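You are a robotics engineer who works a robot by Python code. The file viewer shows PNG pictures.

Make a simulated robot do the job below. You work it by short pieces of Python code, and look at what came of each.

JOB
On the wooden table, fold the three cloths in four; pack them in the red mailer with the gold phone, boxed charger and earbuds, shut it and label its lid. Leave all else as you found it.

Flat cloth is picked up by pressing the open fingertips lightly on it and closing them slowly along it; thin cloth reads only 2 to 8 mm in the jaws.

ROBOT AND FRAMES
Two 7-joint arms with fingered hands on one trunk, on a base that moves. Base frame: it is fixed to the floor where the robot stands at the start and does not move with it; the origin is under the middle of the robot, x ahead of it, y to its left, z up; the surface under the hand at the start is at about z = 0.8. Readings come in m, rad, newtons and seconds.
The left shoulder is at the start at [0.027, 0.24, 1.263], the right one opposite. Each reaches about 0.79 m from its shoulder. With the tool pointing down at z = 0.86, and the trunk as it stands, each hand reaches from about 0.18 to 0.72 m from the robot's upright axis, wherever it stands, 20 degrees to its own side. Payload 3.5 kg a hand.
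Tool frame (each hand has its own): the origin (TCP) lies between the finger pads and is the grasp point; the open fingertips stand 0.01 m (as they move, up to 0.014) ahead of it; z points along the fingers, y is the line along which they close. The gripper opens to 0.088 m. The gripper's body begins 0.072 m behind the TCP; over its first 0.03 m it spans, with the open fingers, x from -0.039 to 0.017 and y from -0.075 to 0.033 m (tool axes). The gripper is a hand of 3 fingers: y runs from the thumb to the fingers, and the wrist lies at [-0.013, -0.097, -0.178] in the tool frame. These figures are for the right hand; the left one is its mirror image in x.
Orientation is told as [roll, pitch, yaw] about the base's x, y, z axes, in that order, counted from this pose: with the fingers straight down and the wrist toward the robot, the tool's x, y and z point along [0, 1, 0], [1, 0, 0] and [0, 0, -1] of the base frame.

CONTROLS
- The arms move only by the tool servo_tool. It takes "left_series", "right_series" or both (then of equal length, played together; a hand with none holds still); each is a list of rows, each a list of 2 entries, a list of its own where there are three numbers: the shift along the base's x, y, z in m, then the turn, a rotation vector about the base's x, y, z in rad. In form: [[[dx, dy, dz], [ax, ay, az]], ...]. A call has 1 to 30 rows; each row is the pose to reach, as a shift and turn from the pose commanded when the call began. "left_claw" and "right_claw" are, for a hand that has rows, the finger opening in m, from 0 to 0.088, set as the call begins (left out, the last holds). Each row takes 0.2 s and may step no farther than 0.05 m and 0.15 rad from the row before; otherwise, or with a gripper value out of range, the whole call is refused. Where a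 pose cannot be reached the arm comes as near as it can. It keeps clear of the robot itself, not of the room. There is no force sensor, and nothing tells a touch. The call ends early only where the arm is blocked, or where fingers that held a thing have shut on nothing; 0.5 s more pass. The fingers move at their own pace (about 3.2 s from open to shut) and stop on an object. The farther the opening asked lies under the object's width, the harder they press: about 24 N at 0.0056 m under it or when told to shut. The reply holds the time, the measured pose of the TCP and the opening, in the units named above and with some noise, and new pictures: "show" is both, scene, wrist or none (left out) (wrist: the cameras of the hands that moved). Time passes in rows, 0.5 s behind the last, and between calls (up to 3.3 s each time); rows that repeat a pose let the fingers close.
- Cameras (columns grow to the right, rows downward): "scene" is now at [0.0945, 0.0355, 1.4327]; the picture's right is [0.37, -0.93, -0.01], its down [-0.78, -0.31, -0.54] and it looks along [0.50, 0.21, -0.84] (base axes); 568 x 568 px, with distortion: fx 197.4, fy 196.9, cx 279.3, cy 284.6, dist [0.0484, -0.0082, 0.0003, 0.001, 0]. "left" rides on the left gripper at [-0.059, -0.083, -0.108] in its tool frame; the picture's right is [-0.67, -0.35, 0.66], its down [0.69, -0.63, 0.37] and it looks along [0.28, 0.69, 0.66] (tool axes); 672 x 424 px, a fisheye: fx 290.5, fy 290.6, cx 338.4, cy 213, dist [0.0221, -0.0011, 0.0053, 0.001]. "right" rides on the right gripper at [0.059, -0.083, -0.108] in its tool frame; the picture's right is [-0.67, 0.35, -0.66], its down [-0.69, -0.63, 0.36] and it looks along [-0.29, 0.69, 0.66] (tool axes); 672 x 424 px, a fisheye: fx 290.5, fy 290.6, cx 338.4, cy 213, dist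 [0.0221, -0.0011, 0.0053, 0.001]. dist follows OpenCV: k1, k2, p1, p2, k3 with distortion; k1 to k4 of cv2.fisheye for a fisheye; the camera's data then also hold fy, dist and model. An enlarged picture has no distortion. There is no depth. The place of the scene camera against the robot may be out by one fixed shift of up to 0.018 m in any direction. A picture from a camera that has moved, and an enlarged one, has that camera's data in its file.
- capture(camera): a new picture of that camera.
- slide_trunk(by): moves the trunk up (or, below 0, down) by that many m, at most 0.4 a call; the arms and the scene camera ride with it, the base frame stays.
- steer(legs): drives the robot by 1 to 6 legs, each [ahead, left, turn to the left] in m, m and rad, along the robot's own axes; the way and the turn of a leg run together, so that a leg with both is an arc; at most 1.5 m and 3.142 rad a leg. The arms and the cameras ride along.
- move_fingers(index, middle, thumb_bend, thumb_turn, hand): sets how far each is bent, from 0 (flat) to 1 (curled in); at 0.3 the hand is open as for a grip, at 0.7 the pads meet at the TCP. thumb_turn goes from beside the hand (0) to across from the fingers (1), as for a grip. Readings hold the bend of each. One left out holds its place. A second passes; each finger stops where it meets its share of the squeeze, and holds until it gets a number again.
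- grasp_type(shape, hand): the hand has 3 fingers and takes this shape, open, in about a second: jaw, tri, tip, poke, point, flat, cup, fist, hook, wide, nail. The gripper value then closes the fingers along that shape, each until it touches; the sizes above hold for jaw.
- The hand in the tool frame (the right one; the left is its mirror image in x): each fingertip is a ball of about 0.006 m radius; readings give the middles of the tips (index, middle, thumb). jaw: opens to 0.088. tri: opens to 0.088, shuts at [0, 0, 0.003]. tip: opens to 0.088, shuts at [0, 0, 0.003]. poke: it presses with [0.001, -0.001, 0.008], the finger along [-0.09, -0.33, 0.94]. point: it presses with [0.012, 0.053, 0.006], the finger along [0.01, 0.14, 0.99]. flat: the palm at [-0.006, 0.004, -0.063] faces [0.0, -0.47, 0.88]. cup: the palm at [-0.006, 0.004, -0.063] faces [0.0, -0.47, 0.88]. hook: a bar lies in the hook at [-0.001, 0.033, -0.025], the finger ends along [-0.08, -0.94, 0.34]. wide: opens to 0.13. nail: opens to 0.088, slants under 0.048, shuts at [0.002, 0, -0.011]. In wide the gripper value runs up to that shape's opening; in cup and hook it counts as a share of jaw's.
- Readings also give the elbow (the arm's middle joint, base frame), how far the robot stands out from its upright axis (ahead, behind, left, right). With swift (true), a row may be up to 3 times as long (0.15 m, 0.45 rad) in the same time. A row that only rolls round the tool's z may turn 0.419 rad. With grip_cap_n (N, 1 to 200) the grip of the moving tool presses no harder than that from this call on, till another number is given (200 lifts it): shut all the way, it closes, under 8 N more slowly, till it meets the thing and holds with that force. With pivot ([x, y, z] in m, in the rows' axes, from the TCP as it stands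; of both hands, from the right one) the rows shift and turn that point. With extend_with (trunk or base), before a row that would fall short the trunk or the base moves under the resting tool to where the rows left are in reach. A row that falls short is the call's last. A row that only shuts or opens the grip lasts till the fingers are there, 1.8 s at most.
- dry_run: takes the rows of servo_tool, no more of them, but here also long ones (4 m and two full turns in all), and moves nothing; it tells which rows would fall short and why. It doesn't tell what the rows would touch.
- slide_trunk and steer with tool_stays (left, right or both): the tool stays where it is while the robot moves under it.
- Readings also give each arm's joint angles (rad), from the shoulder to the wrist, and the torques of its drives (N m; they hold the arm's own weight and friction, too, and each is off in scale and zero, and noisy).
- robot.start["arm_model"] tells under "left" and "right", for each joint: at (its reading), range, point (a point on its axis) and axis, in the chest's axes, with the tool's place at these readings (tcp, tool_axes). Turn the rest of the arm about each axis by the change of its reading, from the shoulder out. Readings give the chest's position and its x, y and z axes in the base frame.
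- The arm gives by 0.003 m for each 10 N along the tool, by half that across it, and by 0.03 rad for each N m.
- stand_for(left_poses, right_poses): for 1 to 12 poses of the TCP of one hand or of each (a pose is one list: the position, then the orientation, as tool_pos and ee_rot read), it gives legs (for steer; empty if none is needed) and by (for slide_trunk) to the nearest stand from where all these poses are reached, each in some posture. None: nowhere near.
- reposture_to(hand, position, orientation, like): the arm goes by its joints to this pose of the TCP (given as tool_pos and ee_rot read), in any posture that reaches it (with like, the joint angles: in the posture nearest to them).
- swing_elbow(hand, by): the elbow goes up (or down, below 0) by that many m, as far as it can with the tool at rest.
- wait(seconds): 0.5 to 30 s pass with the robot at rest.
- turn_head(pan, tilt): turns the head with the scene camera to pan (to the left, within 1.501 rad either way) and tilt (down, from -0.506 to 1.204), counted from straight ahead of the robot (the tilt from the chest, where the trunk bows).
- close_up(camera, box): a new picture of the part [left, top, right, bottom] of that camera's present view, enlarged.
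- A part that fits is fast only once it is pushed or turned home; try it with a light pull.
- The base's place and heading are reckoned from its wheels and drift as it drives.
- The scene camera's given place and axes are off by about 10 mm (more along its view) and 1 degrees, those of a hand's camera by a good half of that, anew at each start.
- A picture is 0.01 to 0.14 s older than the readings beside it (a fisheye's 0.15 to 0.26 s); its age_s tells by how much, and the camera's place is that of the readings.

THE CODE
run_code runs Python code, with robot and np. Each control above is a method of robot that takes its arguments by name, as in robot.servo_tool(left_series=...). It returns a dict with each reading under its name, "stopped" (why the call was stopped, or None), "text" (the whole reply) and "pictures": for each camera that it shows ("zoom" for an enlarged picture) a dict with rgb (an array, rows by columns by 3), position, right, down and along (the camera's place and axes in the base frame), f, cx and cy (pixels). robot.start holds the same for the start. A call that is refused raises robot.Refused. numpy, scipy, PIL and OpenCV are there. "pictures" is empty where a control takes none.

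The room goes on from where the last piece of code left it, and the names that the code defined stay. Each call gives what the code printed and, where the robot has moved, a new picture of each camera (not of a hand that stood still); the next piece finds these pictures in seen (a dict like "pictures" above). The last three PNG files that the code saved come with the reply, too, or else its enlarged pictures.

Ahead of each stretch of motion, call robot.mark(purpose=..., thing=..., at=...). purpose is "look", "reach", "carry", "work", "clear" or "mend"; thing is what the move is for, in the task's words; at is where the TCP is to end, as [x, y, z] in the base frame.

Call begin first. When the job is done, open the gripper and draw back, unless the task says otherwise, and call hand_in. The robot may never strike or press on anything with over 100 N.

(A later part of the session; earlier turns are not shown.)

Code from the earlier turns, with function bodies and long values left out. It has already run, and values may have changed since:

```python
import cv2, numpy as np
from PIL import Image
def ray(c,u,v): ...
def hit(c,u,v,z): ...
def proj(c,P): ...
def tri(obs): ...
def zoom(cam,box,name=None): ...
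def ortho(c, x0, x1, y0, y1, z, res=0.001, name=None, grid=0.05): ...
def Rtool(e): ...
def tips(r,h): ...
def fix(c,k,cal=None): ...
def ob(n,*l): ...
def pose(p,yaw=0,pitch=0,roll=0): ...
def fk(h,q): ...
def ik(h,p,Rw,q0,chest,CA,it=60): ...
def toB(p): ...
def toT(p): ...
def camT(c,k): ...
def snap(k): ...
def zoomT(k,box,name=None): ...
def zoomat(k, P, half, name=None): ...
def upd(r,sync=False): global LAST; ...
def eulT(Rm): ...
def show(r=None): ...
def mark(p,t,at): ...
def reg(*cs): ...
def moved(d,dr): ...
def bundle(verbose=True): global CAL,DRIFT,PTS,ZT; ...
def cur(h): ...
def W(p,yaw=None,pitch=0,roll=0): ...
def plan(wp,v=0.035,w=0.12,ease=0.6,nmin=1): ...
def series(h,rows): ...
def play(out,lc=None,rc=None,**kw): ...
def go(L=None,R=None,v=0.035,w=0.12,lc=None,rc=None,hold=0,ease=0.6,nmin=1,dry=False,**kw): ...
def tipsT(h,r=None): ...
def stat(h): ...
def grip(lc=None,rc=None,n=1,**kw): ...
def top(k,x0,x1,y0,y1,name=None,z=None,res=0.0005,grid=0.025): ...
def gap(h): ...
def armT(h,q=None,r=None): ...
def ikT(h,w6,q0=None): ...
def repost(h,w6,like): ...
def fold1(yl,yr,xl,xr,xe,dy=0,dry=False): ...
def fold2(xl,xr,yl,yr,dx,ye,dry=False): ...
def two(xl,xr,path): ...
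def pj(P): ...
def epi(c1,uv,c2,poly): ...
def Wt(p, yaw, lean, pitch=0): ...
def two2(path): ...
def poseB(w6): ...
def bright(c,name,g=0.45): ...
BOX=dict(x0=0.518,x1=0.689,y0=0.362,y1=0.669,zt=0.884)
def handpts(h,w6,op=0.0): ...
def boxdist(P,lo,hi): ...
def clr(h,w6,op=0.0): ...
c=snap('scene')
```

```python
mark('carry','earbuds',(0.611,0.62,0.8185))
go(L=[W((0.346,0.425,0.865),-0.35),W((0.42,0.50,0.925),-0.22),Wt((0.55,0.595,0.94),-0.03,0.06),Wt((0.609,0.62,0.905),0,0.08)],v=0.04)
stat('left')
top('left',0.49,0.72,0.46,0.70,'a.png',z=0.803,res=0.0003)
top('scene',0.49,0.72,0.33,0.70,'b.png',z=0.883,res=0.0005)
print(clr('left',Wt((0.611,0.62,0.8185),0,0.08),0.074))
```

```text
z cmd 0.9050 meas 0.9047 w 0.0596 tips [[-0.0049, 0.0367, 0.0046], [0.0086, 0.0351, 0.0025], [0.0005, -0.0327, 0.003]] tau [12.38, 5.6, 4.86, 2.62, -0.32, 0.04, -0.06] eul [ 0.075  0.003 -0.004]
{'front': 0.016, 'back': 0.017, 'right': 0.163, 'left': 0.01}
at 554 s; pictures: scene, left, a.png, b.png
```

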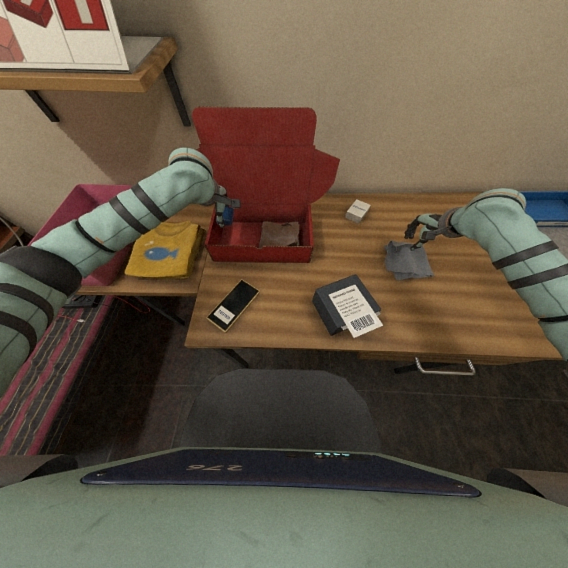

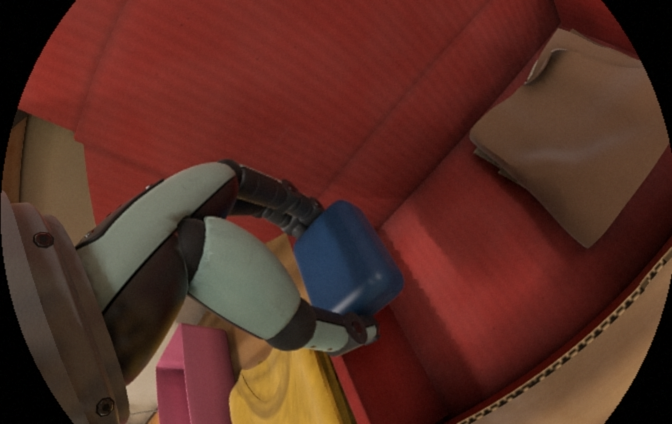

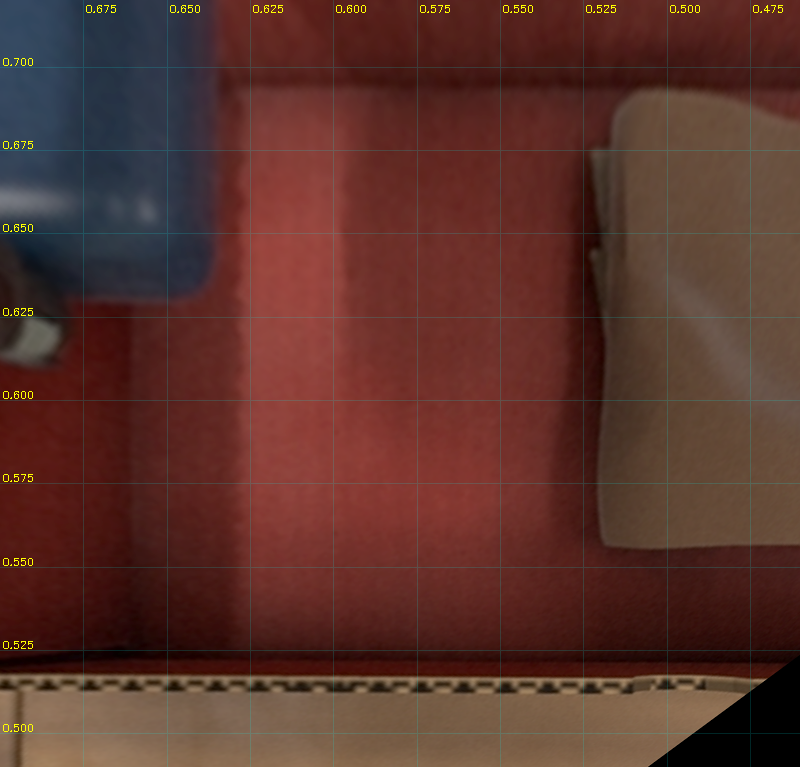

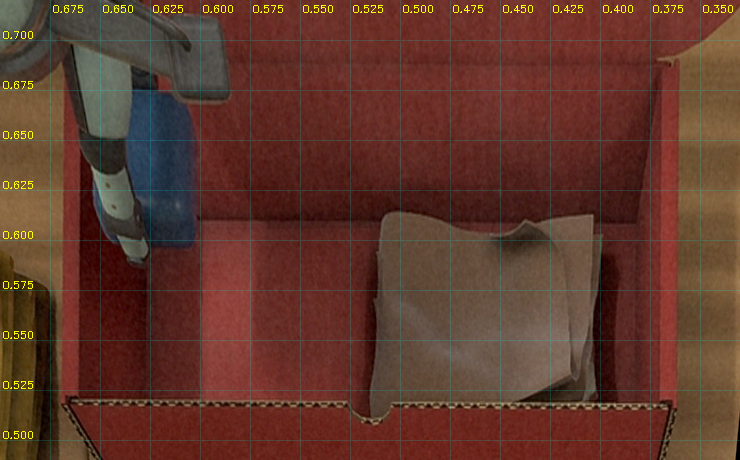

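```python
go(L=[Wt((0.611,0.619,0.85),0,0.08),Wt((0.611,0.619,0.8185),0,0.06)],v=0.025)
stat('left')
mark('clear','earbuds',(0.45,0.60,0.95))
grip(lc=0.075)
go(L=[Wt((0.611,0.618,0.87),0,0.08),Wt((0.60,0.615,0.925),0,0.06)],v=0.035)
top('left',0.49,0.72,0.46,0.70,'a.png',z=0.82,res=0.0003)
```

```text
z cmd 0.8185 meas 0.8181 w 0.0596 tips [[-0.0049, 0.0367, 0.0046], [0.0086, 0.0351, 0.0025], [0.0, -0.0329, 0.0024]] tau [12.08, 5.46, 4.7, 3.2, -0.23, -0.03, -0.05] eul [ 0.059 -0.002  0.005]
at 558 s; pictures: scene, left, a.png
```

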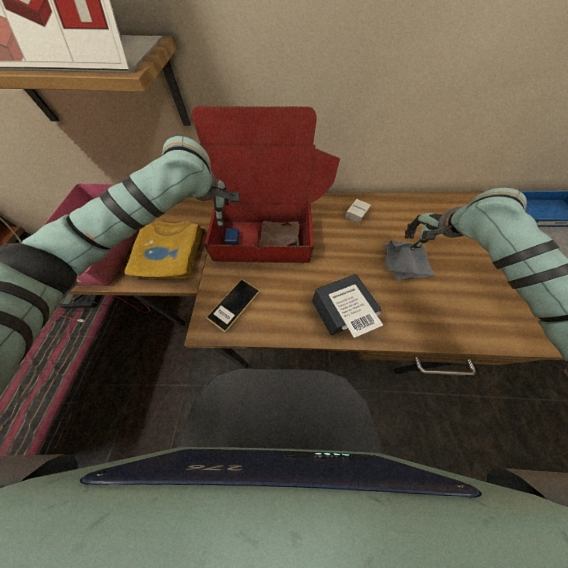

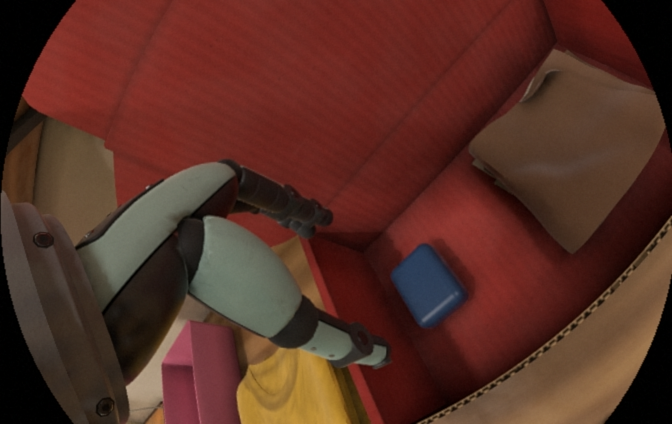

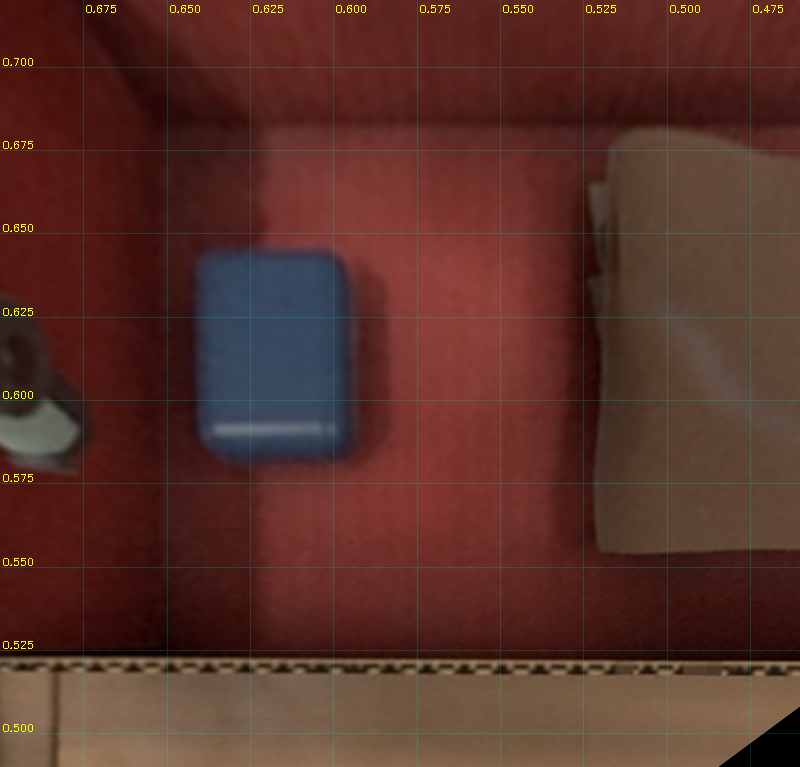

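```python
Lp=[W((0.52,0.615,0.95),-0.05),W((0.44,0.62,0.96),-0.1)]
t=go(L=Lp,R=[W((0.542,0.068,0.812),0),W((0.302,0.10,0.812),0)],dry=True)
mark('reach','grey cloth',(0.542,0.068,0.812))
go(L=Lp,R=[W((0.543,0.068,0.83),0),W((0.542,0.068,0.812),0)],v=0.03)
stat('right')
mark('work','grey cloth',(0.304,0.10,0.812))
go(R=[W((0.304,0.10,0.812),0)],v=0.025)
stat('right')
top('right',0.19,0.40,-0.01,0.21,'a.png',z=0.805,res=0.0003)
top('scene',0.19,0.42,-0.02,0.25,'b.png',z=0.805,res=0.0004)
```

```text
11 rows: every row is in reach
left fingertips at the last pose, as now bent (base frame): [[0.495, 0.34, 0.954], [0.497, 0.355, 0.955], [0.409, 0.345, 0.957]]
right fingertips at the last pose, as now bent (base frame): [[0.388, -0.179, 0.809], [0.389, -0.193, 0.809], [0.346, -0.188, 0.809]]
z cmd 0.8120 meas 0.8145 w 0.0296 tips [[0.0056, 0.0201, 0.0035], [-0.0088, 0.0211, 0.0036], [0.0001, -0.0213, 0.0031]] tau [4.88, 8.25, 3.75, 1.82, 0.0, -0.05, -0.11] eul [-0.004  0.     0.   ]
z cmd 0.8120 meas 0.8140 w 0.0304 tips [[0.0045, 0.0212, 0.0031], [-0.0082, 0.0203, 0.0013], [0.0001, -0.0213, 0.0031]] tau [0.26, 6.65, 2.97, 2.4, 0.12, 0.11, -0.07] eul [-0.004  0.    -0.002]
at 564 s; pictures: scene, right, left, a.png, b.png
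```

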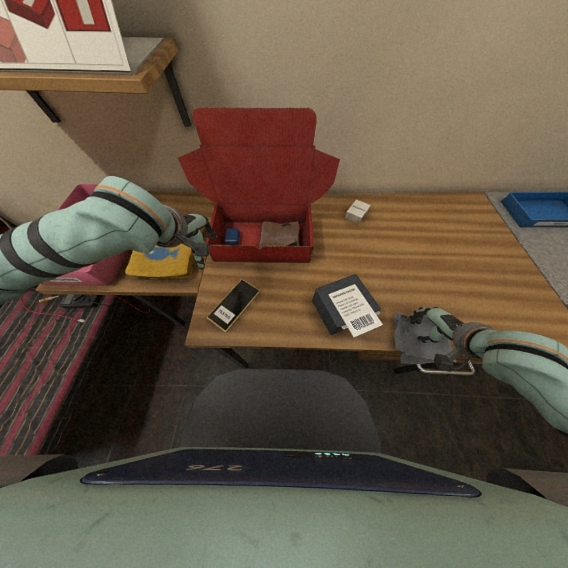

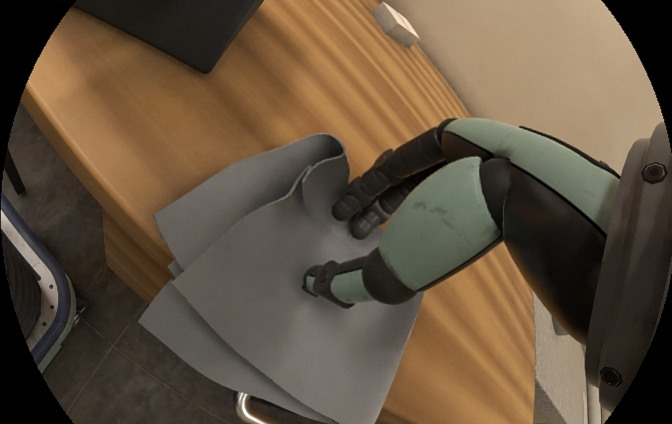

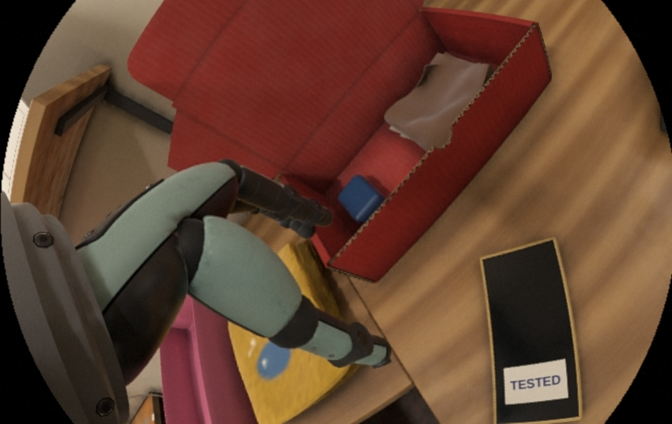

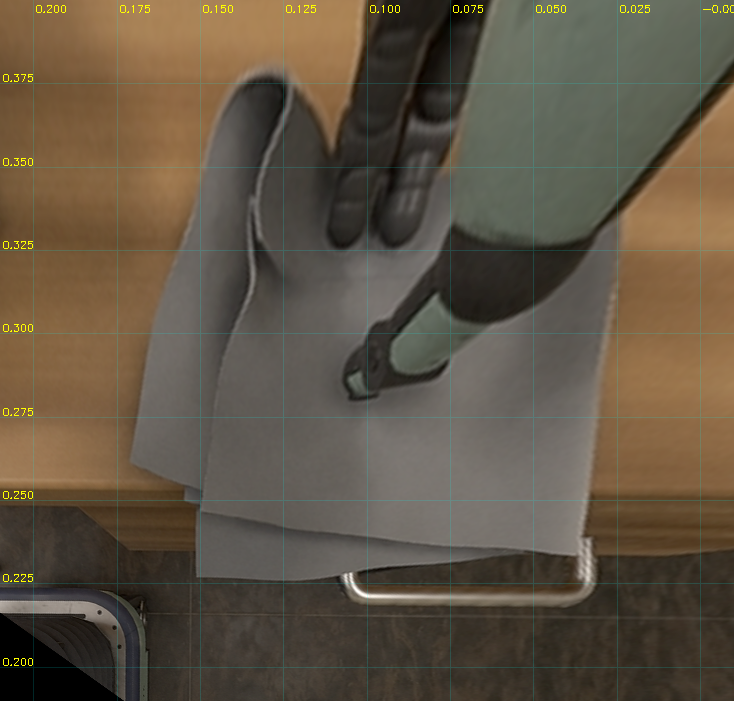

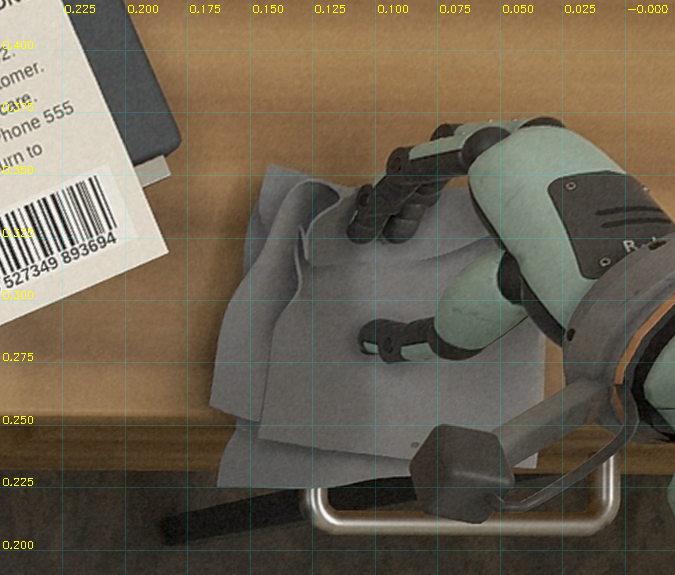

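```python
go(R=[W((0.297,0.10,0.812),0)],v=0.025)
mark('clear','grey cloth',(0.297,0.10,0.85))
go(R=[W((0.297,0.10,0.85),0)],v=0.03)
top('right',0.19,0.40,-0.01,0.21,'a.png',z=0.803,res=0.0003)
print(LAST['text'][:1500])
```

```text
time: 565.8
left_tool_pos: [0.4546, 0.3449, 0.9598]
left_ee_rot: [0.002, 0.002, 0.002]
left_width: 0.078
left_shape: jaw
left_bend: [0.36, 0.36, 0.36, 0.98]
left_fingertips: [[-0.0052, 0.0411, 0.0045], [0.0092, 0.043, 0.0039], [-0.0005, -0.0448, 0.0019]]
left_joint angles: [0.834, 1.021, -0.702, 2.358, 1.365, -1.955, 1.791]
left_joint torques: [8.66, 5.73, 4.27, 1.32, -0.25, -0.1, -0.09]
left_elbow: [0.241, 0.611, 1.07]
right_tool_pos: [0.3622, -0.1866, 0.8507]
right_ee_rot: [-0.003, 0.003, 0.096]
right_width: 0.0292
right_shape: jaw
right_bend: [0.56, 0.57, 0.57, 1.0]
right_fingertips: [[0.0045, 0.0212, 0.0031], [-0.0093, 0.0207, 0.0031], [0.0001, -0.0213, 0.0031]]
right_joint angles: [-0.51, 1.014, 0.113, 2.494, 0.878, -1.25, 0.995]
right_joint torques: [-0.02, 7.08, 3.98, 2.71, -0.13, 0.23, -0.13]
right_elbow: [0.025, -0.363, 1.041]
right joints allow a turn about the tool's z of: [0.0, -0.698]
trunk travel left (down, up): [-0.248, 0.206]
robot x, y, heading: [0.0443, 0.1331, 0.087]
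stands out: [0.49, 0.26, 0.53, 0.57]
chest position: [0.0505, 0.1333, 1.1724]
chest axes: [[0.9891, 0.0924, -0.1145], [-0.093, 0.9957, 0.0004], [0.1141, 0.0103, 0.9934]]
head pan, tilt: [0.0, 0.949]
at 566 s; pictures: scene, right, a.png
```

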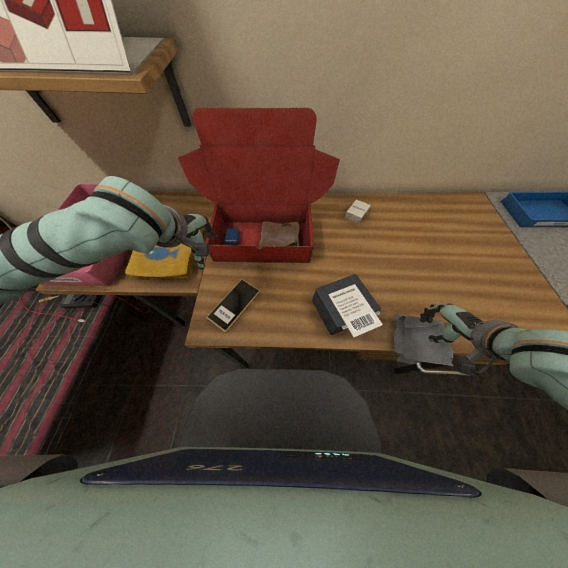

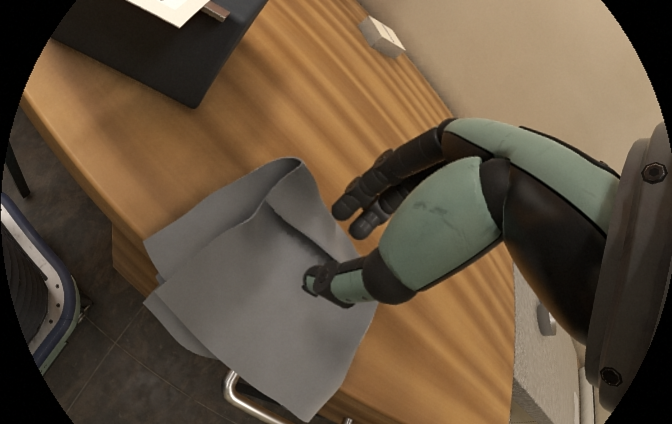

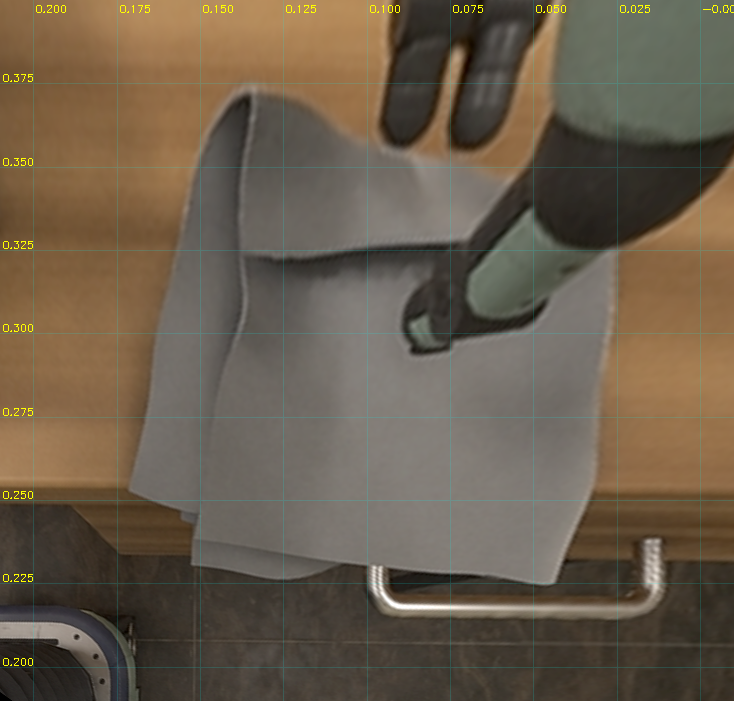

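```python
mark('reach','grey cloth',(0.244,0.095,0.80))
r=upd(robot.steer(legs=[[-0.24,0,0]]),True); print(r['stopped'],r['robot x, y, heading'] if 'robot x, y, heading' in r else '',np.round(cur('right'),3),np.round(cur('left'),3))
Rp=[W((0.12,0.097,0.825),0,-0.7),W((0.165,0.095,0.802),0,-1.25),W((0.185,0.095,0.799),0,-1.35)]
t=go(R=Rp+[W((0.244,0.095,0.80),0,-1.35)],dry=True)
if 'every row' in t:
    go(R=Rp,rc=0.072,w=0.14)
    stat('right')
    c=zoomat('right',(0.245,0.095,0.795),0.09,'a.png')
    top('scene',0.15,0.40,-0.02,0.25,'b.png',z=0.80,res=0.0004)
```

```text
None [-0.188, 0.1109, 0.087] [ 0.063  0.102  0.85  -0.003  0.003 -0.004] [ 0.208  0.622  0.96   0.002  0.002 -0.098]
15 rows: every row is in reach
right fingertips at the last pose, as now bent (base frame): [[0.316, -0.193, 0.82], [0.318, -0.207, 0.82], [0.307, -0.198, 0.778]]
z cmd 0.7990 meas 0.7989 w 0.0738 tips [[0.006, 0.0429, 0.0051], [-0.0084, 0.0412, 0.0045], [-0.0003, -0.0428, 0.0023]] tau [1.23, 4.04, 1.77, 3.68, 0.07, 0.44, -0.12] eul [-0.005 -1.353  0.003]
at 571 s; pictures: scene, right, left, a.png, b.png
```

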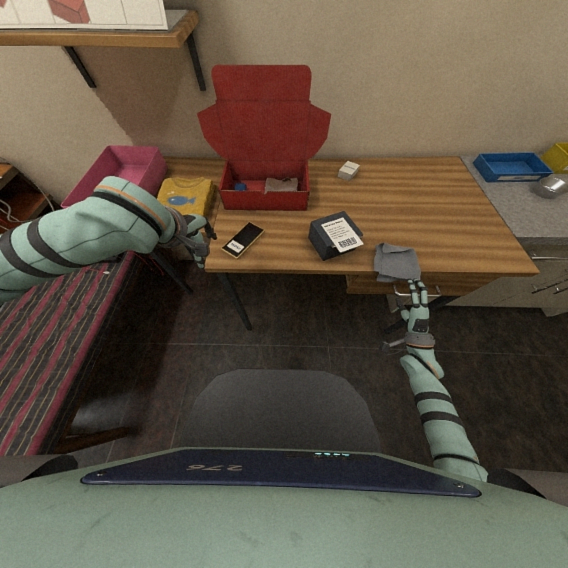

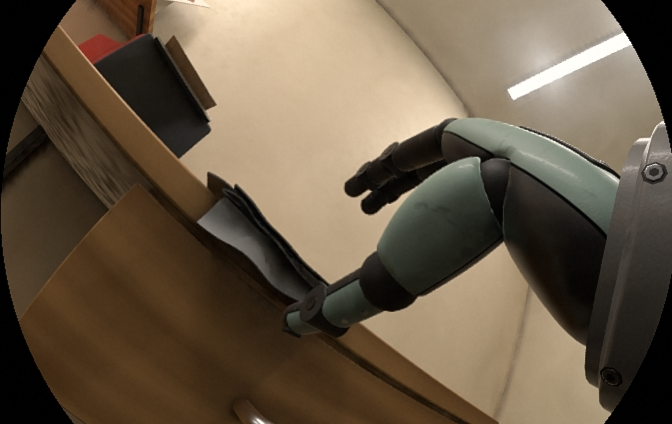

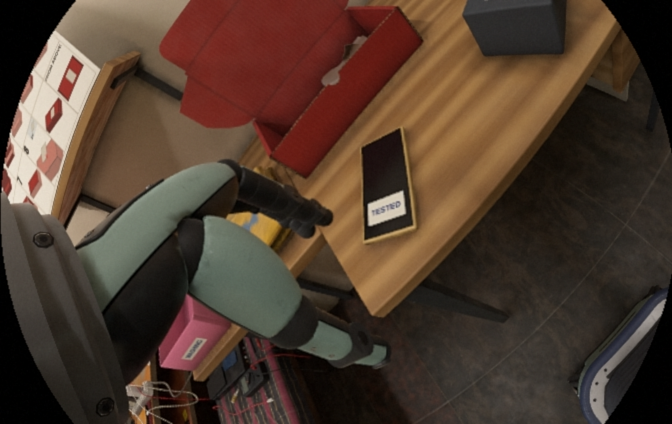

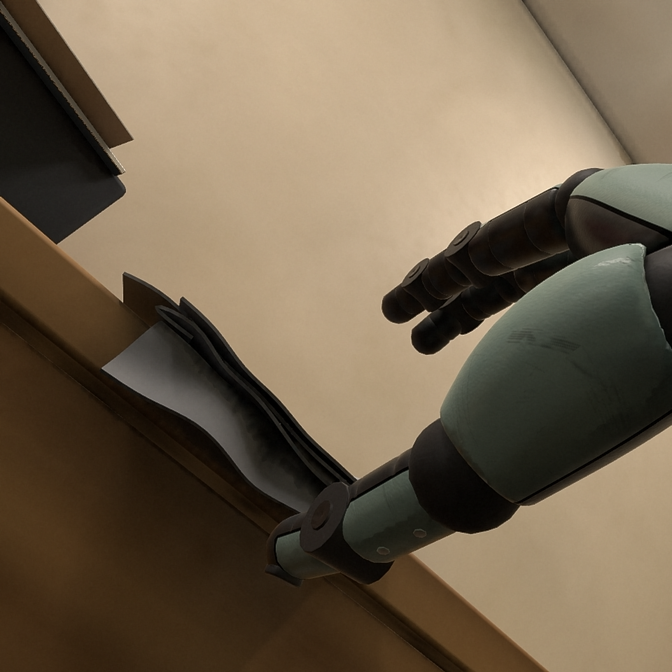

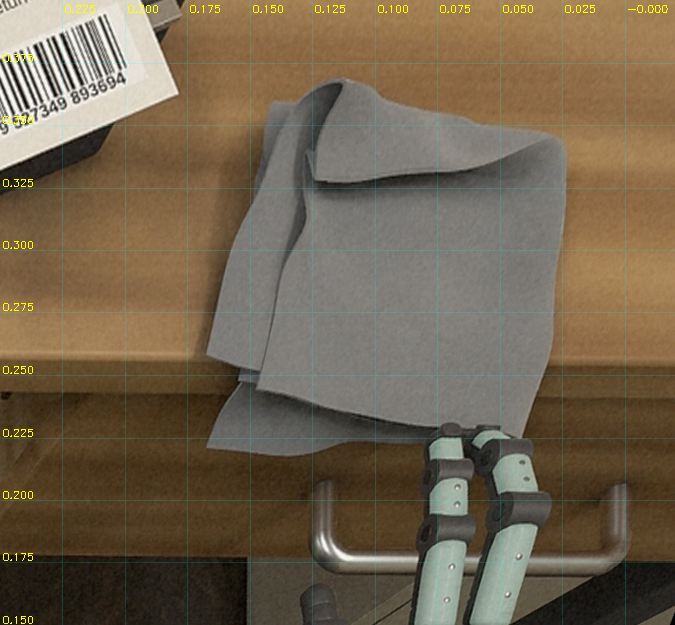

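```python
cs=top.c
def sp(u,v): return proj(cs,[top.P(u,v)])[0]
bot=[(103,369),(140,393),(175,412),(210,438),(240,470),(270,497),(300,512)]
print(tri([(cs,*sp(207,447)),(c,103,369)]))
for uv in [(250,452),(290,455),(330,447),(370,442),(410,440)]:
    print(uv,epi(cs,sp(*uv),c,bot))
topl=[(182,300),(215,328),(235,365),(265,395),(300,435),(352,482)]
print(tri([(cs,*sp(257,389)),(c,182,300)]))
for uv in [(300,402),(350,414),(400,423)]:
    print(uv,epi(cs,sp(*uv),c,topl))
print(tipsT('right'))
```

```text
(array([0.236 , 0.1526, 0.7745]), [0.0007357694521511818, 0.0007357694521511564])
(250, 452) (array([0.2328, 0.1364, 0.7761]), 0.0001, array([151., 399.]))
(290, 455) (array([0.2308, 0.1203, 0.7775]), 0.0001, array([199., 430.]))
(330, 447) (array([0.2343, 0.1037, 0.7772]), 0.0001, array([235., 465.]))
(370, 442) (array([0.2365, 0.0867, 0.777 ]), 0.0, array([272., 498.]))
(410, 440) (array([0.2361, 0.0738, 0.7799]), 0.0017, array([300., 512.]))
(array([0.2394, 0.1513, 0.8082]), [0.0006183166550641718, 0.0006183166550641099])
(300, 402) (array([0.2355, 0.1337, 0.8061]), 0.0, array([220., 338.]))
(350, 414) (array([0.2339, 0.1104, 0.8009]), 0.0001, array([265., 395.]))
(400, 423) (array([0.2321, 0.0886, 0.7979]), 0.0001, array([308., 442.]))
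[[0.1999 0.1017 0.8397]
 [0.1989 0.0873 0.8382]
 [0.1787 0.0954 0.7566]]
at 571 s; pictures: none, as the robot has not moved
```

```python
go(R=[W((0.2455,0.096,0.7995),0,-1.35)],v=0.025)
r=grip(rc=0.0,n=2,grip_cap_n=12); stat('right'); print(gap('right'),tipsT('right'))
c=zoomat('right',(0.25,0.095,0.80),0.07,'a.png')
top('scene',0.17,0.40,-0.02,0.22,'b.png',z=0.80,res=0.0004)
```

```text
z cmd 0.7995 meas 0.8019 w 0.0 tips [[0.0057, 0.0087, 0.0054], [-0.0093, 0.0096, 0.0054], [-0.0003, -0.0062, 0.0043]] tau [1.34, 3.34, 0.89, 1.63, -0.19, -0.4, -0.16] eul [-0.002 -1.354  0.001]
0.0154 [[0.2525 0.1023 0.8092]
 [0.2527 0.0873 0.8101]
 [0.2482 0.0963 0.7949]]
at 576 s; pictures: scene, right, a.png, b.png
```

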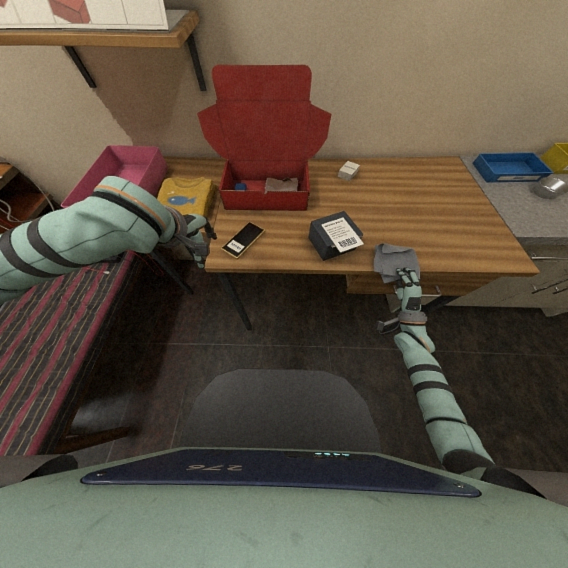

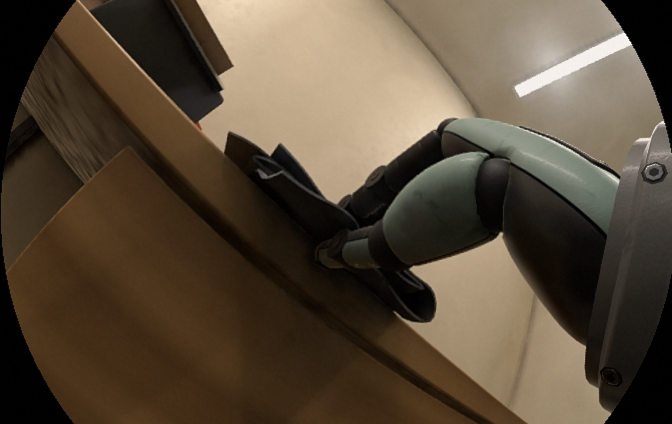

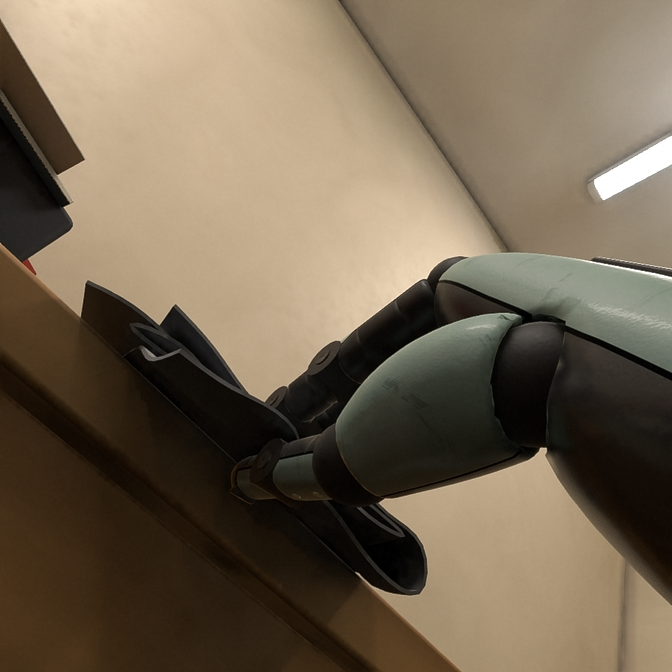

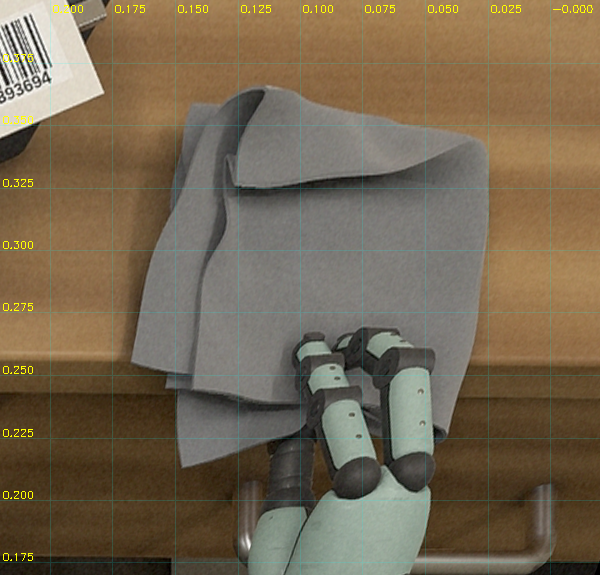

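```python
print(toT([-0.188,0.1109,0]))
Rp=[W((0.241,0.096,0.825),0,-1.32),W((0.25,0.10,0.89),0,-0.95),W((0.25,0.13,0.97),0,-0.45),W((0.24,0.24,1.03),0,-0.05),W((0.225,0.40,1.04),0,0.1)]
Lp=[W((0.14,0.665,0.96),-0.1)]
t=go(R=Rp,L=Lp,dry=True)
if 'every row' in t:
    mark('carry','grey cloth',(0.64,0.458,0.84))
    go(R=Rp,L=Lp,v=0.035,w=0.12)
    stat('right'); print(gap('right'))
    c=zoomat('right',cur('right')[:3]+[0,0,-0.05],0.1,'a.png')
    c2=zoomat('left',cur('right')[:3]+[0,0,-0.05],0.1,'b.png')
    c3=zoomat('scene',cur('right')[:3]+[0,0,-0.05],0.12,'c.png')
```

```text
[-0.2209  0.4517  0.    ]
Traceback (most recent call last):
  File "code209", line 4, in <module>
    t=go(R=Rp,L=Lp,dry=True)
  File "code15", line 54, in go
    out=plan(wp,v,w,ease,nmin)
  File "code15", line 20, in plan
    assert len(a)==n
           ^^^^^^^^^
AssertionError
at 576 s; pictures: none, as the robot has not moved
```

```python
def lin(h,w,n):
    a=cur(h); w=np.array(w,float); return [list(a+(w-a)*(i+1)/n) for i in range(n)]
Lp=lin('left',W((0.14,0.665,0.96),-0.1),5)
t=go(R=Rp,L=Lp,dry=True)
if 'every row' in t:
    mark('carry','grey cloth',(0.64,0.458,0.84))
    go(R=Rp,L=Lp,v=0.035,w=0.12)
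    stat('right'); print(gap('right'))
    c=zoomat('right',cur('right')[:3]+[0,0,-0.05],0.1,'a.png')
    c2=zoomat('left',cur('right')[:3]+[0,0,-0.05],0.1,'b.png')
    c3=zoomat('scene',cur('right')[:3]+[0,0,-0.05],0.12,'c.png')
```

```text
19 rows: left hand would fall short: row 12, 13, 14, 15, 16, 17, 18, 19 (row 12: joint 4, 6 at its end (1 is at the shoulder); short by 0.007 m and 0.0 rad; another posture of the arm reaches the last pose; with extend_with the robot looks for a place from which the rows are in reach)
left fingertips at the last pose, as now bent (base frame): [[0.191, 0.354, 0.955], [0.193, 0.369, 0.956], [0.105, 0.359, 0.958]]
right fingertips at the last pose, as now bent (base frame): [[0.267, 0.11, 1.035], [0.27, 0.095, 1.034], [0.254, 0.103, 1.037]]
at 576 s; pictures: scene
```

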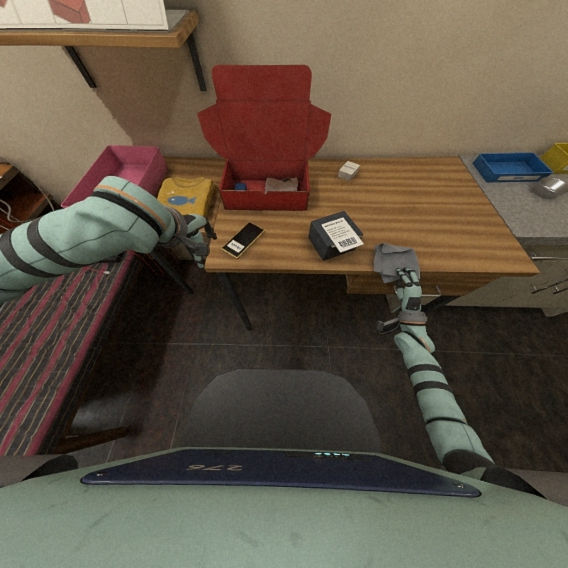

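```python
Lp=lin('left',W((0.205,0.665,0.95),-0.1),5)
t=go(R=Rp,L=Lp,dry=True)
if 'every row' in t:
    mark('carry','grey cloth',(0.64,0.458,0.84))
    go(R=Rp,L=Lp,v=0.035,w=0.12)
    stat('right'); print(gap('right'))
    c=zoomat('right',cur('right')[:3]+[0,0,-0.05],0.1,'a.png')
    c2=zoomat('left',cur('right')[:3]+[0,0,-0.05],0.1,'b.png')
    c3=zoomat('scene',cur('right')[:3]+[0,0,-0.05],0.12,'c.png')
```

```text
19 rows: every row is in reach
left fingertips at the last pose, as now bent (base frame): [[0.256, 0.36, 0.945], [0.258, 0.375, 0.946], [0.17, 0.365, 0.948]]
right fingertips at the last pose, as now bent (base frame): [[0.267, 0.11, 1.035], [0.27, 0.095, 1.034], [0.254, 0.103, 1.037]]
z cmd 1.0400 meas 1.0404 w 0.0 tips [[0.0031, 0.0055, 0.0038], [-0.0083, 0.0067, 0.0033], [-0.0015, -0.0082, 0.0047]] tau [8.84, 3.54, 5.57, 0.34, -0.19, 0.01, -0.09] eul [ 0.     0.094 -0.002]
0.0143
at 581 s; pictures: scene, right, left, a.png, b.png, c.png
```

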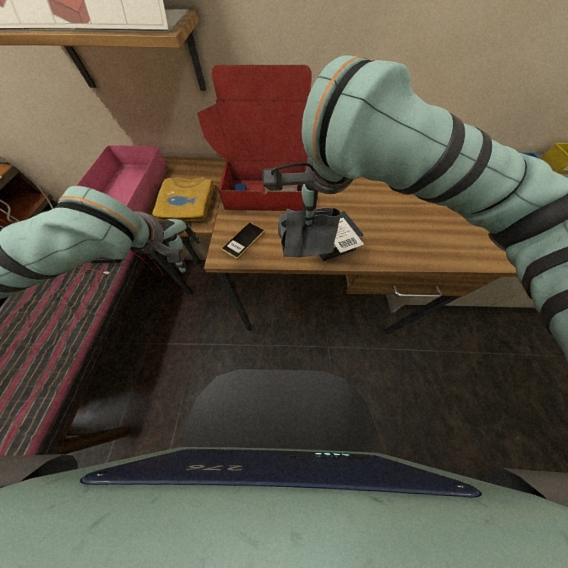

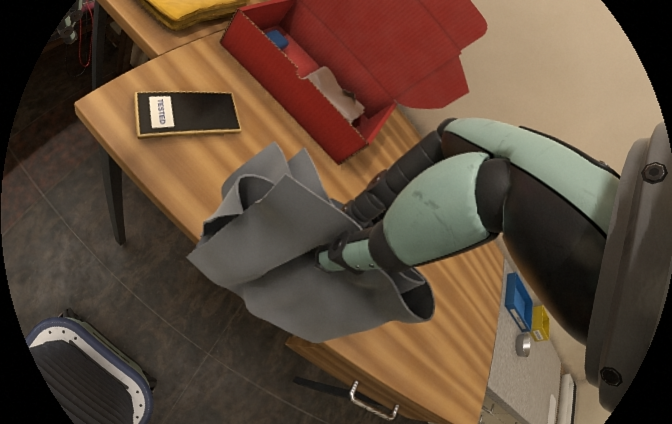

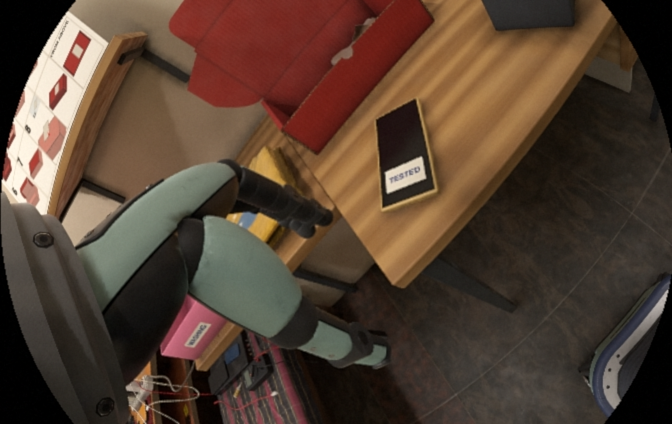

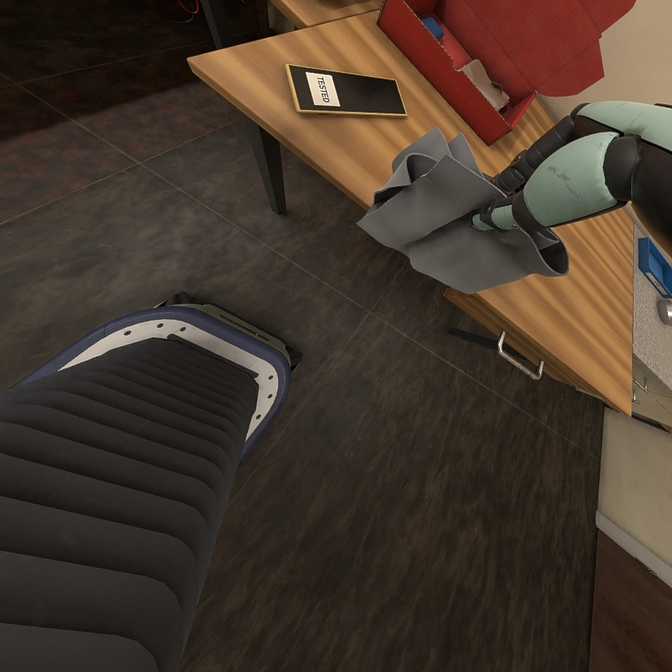

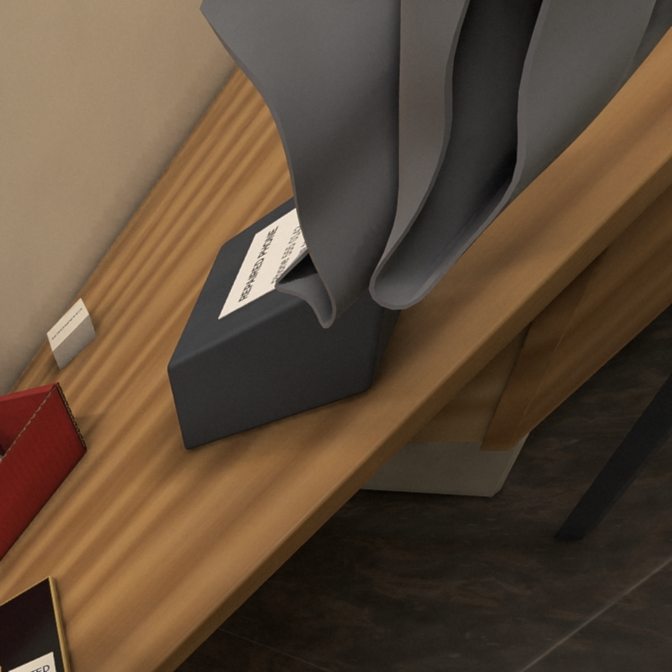

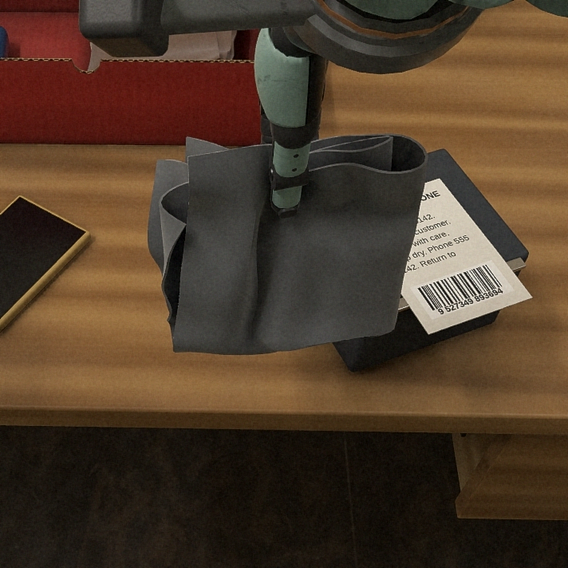

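```python
print(LAST['right_elbow'],LAST['left_elbow'])
r=upd(robot.steer(legs=[[0.265,0,0]]),True); print(r['stopped'],r['robot x, y, heading'],toT([*r['robot x, y, heading'][:2],0]),np.round(cur('right'),3),np.round(cur('left'),3),gap('right'))
top('left',0.49,0.72,0.33,0.70,'a.png',z=0.883,res=0.0005)
top('scene',0.49,0.72,0.33,0.70,'b.png',z=0.883,res=0.0005)
c2=zoomat('left',cur('right')[:3]+[0,0,-0.06],0.07,'c.png')
```

```text
[0.187, -0.187, 1.127] [-0.035, 0.617, 1.078]
None [0.0639, 0.1342, 0.083] [0.0321 0.4502 0.    ] [ 0.481  0.396  1.04   0.     0.101 -0.007] [ 0.463  0.661  0.95   0.     0.002 -0.105] 0.0143
at 585 s; pictures: scene, right, left, a.png, b.png, c.png
```

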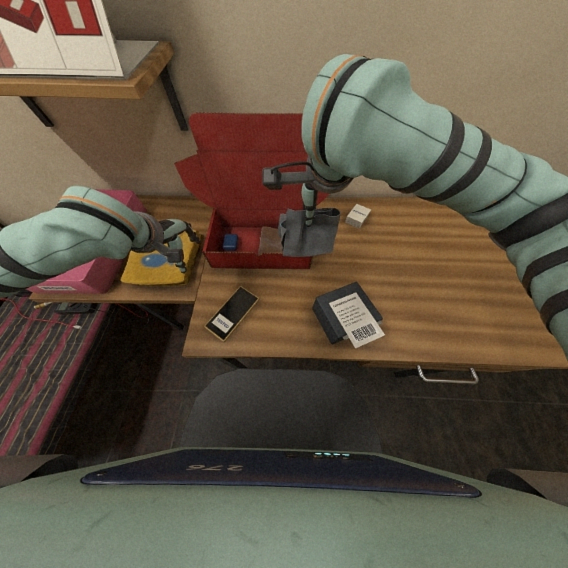

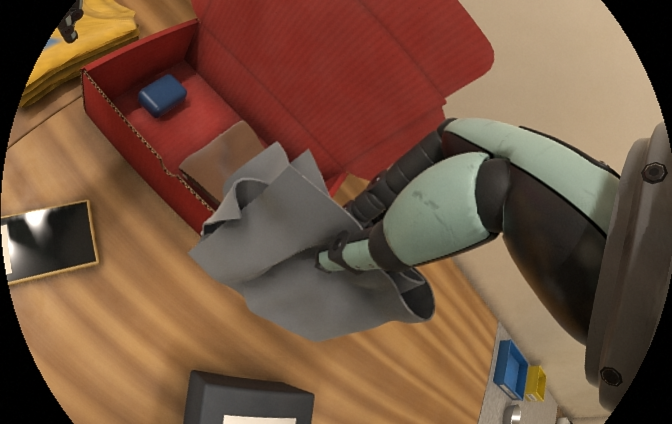

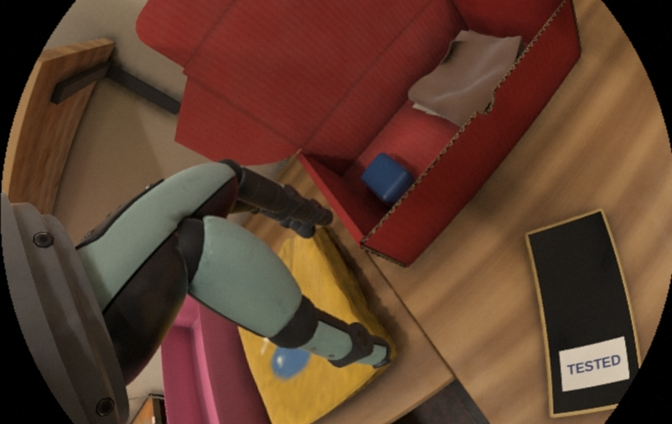

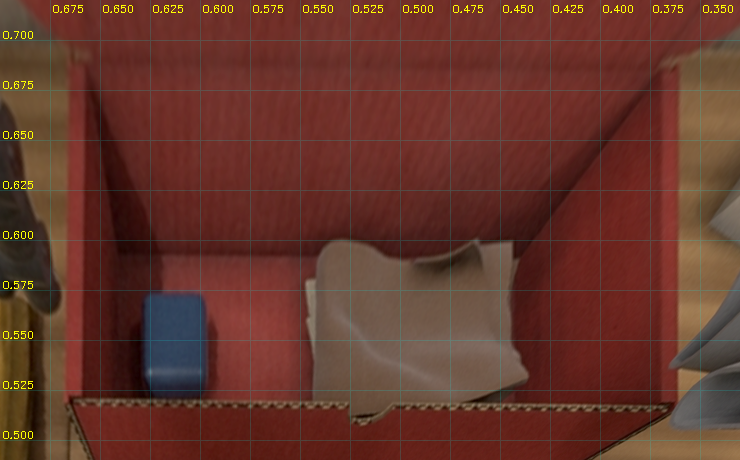

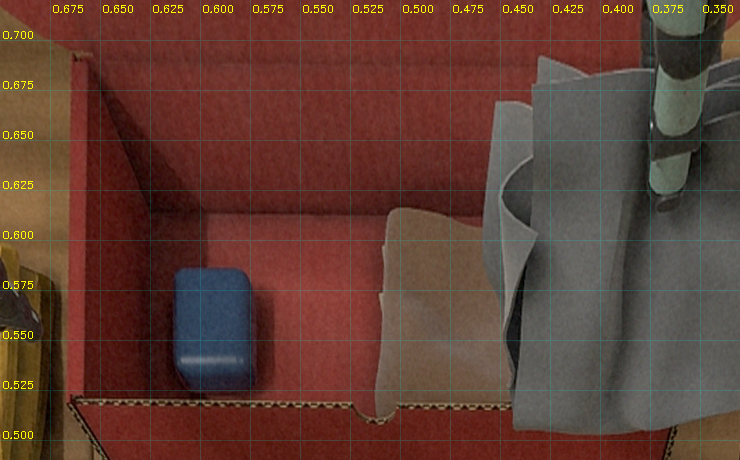

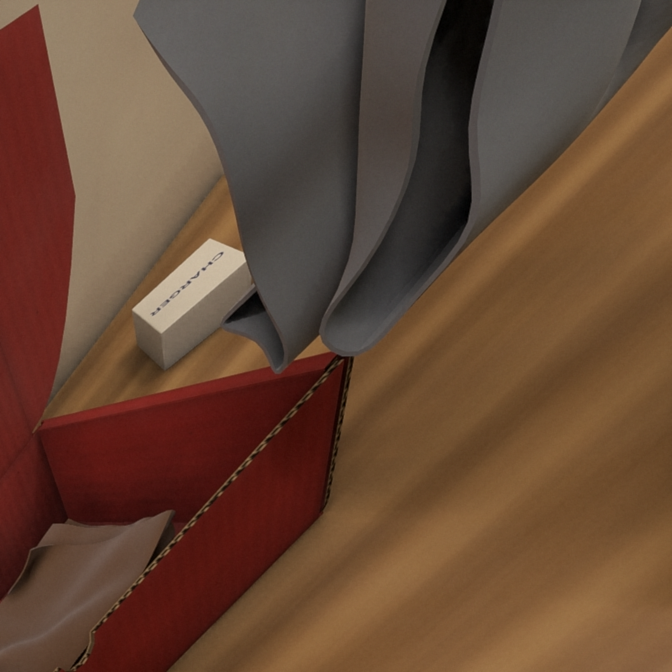

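```python
cs=top.c
def sp(u,v): return proj(cs,[top.P(u,v)])[0]
print(tri([(cs,*sp(514,428)),(c2,345,355)]), cur('right'))
print(tri([(cs,*sp(497,101)),(c2,135,15)]))
BOX.update(y0=0.361,y1=0.667)
Yc=0.452
Rp=[W((0.555,Yc,1.0),0,0.2),W((0.566,Yc,0.935),0,0.25),W((0.593,Yc,0.912),0,0.22),W((0.618,Yc,0.885),0,0.16),W((0.635,Yc,0.858),0,0.08),W((0.643,Yc,0.841),0,0.03)]
for w in Rp: print(np.round(w,3),clr('right',w,0.0))
t=go(R=Rp,dry=True)
```

```text
(array([0.4688, 0.4436, 0.9375]), [0.002720309720584561, 0.0027203097205846824]) [ 0.4806  0.3956  1.0405  0.      0.101  -0.007 ]
(array([0.5139, 0.4504, 1.0225]), [0.00032556180363394035, 0.0003255618036341383])
[0.555 0.452 1.    0.    0.2   0.   ] {'front': 0.117, 'back': 0.081, 'right': 0.127, 'left': 0.221}
[0.566 0.452 0.935 0.    0.25  0.   ] {'front': 0.06, 'back': 0.066, 'right': 0.077, 'left': 0.196}
[0.593 0.452 0.912 0.    0.22  0.   ] {'front': 0.064, 'back': 0.041, 'right': 0.067, 'left': 0.19}
[0.618 0.452 0.885 0.    0.16  0.   ] {'front': 0.078, 'back': 0.022, 'right': 0.063, 'left': 0.168}
[0.635 0.452 0.858 0.    0.08  0.   ] {'front': 0.068, 'back': 0.011, 'right': 0.058, 'left': 0.149}
[0.643 0.452 0.841 0.    0.03  0.   ] {'front': 0.057, 'back': 0.006, 'right': 0.05, 'left': 0.139}
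10 rows: every row is in reach
right fingertips at the last pose, as now bent (base frame): [[0.677, 0.199, 0.837], [0.679, 0.187, 0.837], [0.663, 0.194, 0.837]]
at 585 s; pictures: scene
```

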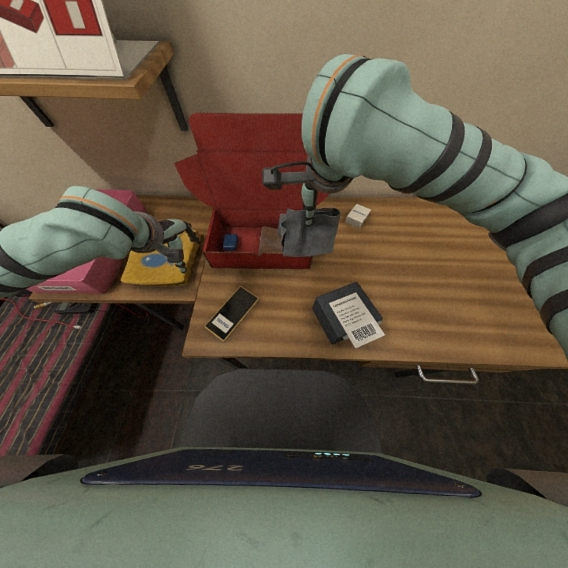

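```python
Yc=0.456
go(R=[W((0.545,0.44,1.025),0,0.17),W((0.572,Yc,0.985),0,0.23),W((0.572,Yc,0.933),0,0.25)],v=0.03)
print(gap('right'))
c=zoomat('right',(0.58,0.46,0.86),0.09,'a.png')
c2=zoomat('left',(0.58,0.46,0.87),0.09,'b.png')
c3=zoomat('scene',(0.58,0.46,0.86),0.10,'c.png')
```

```text
0.0143
at 587 s; pictures: scene, right, a.png, b.png, c.png
```

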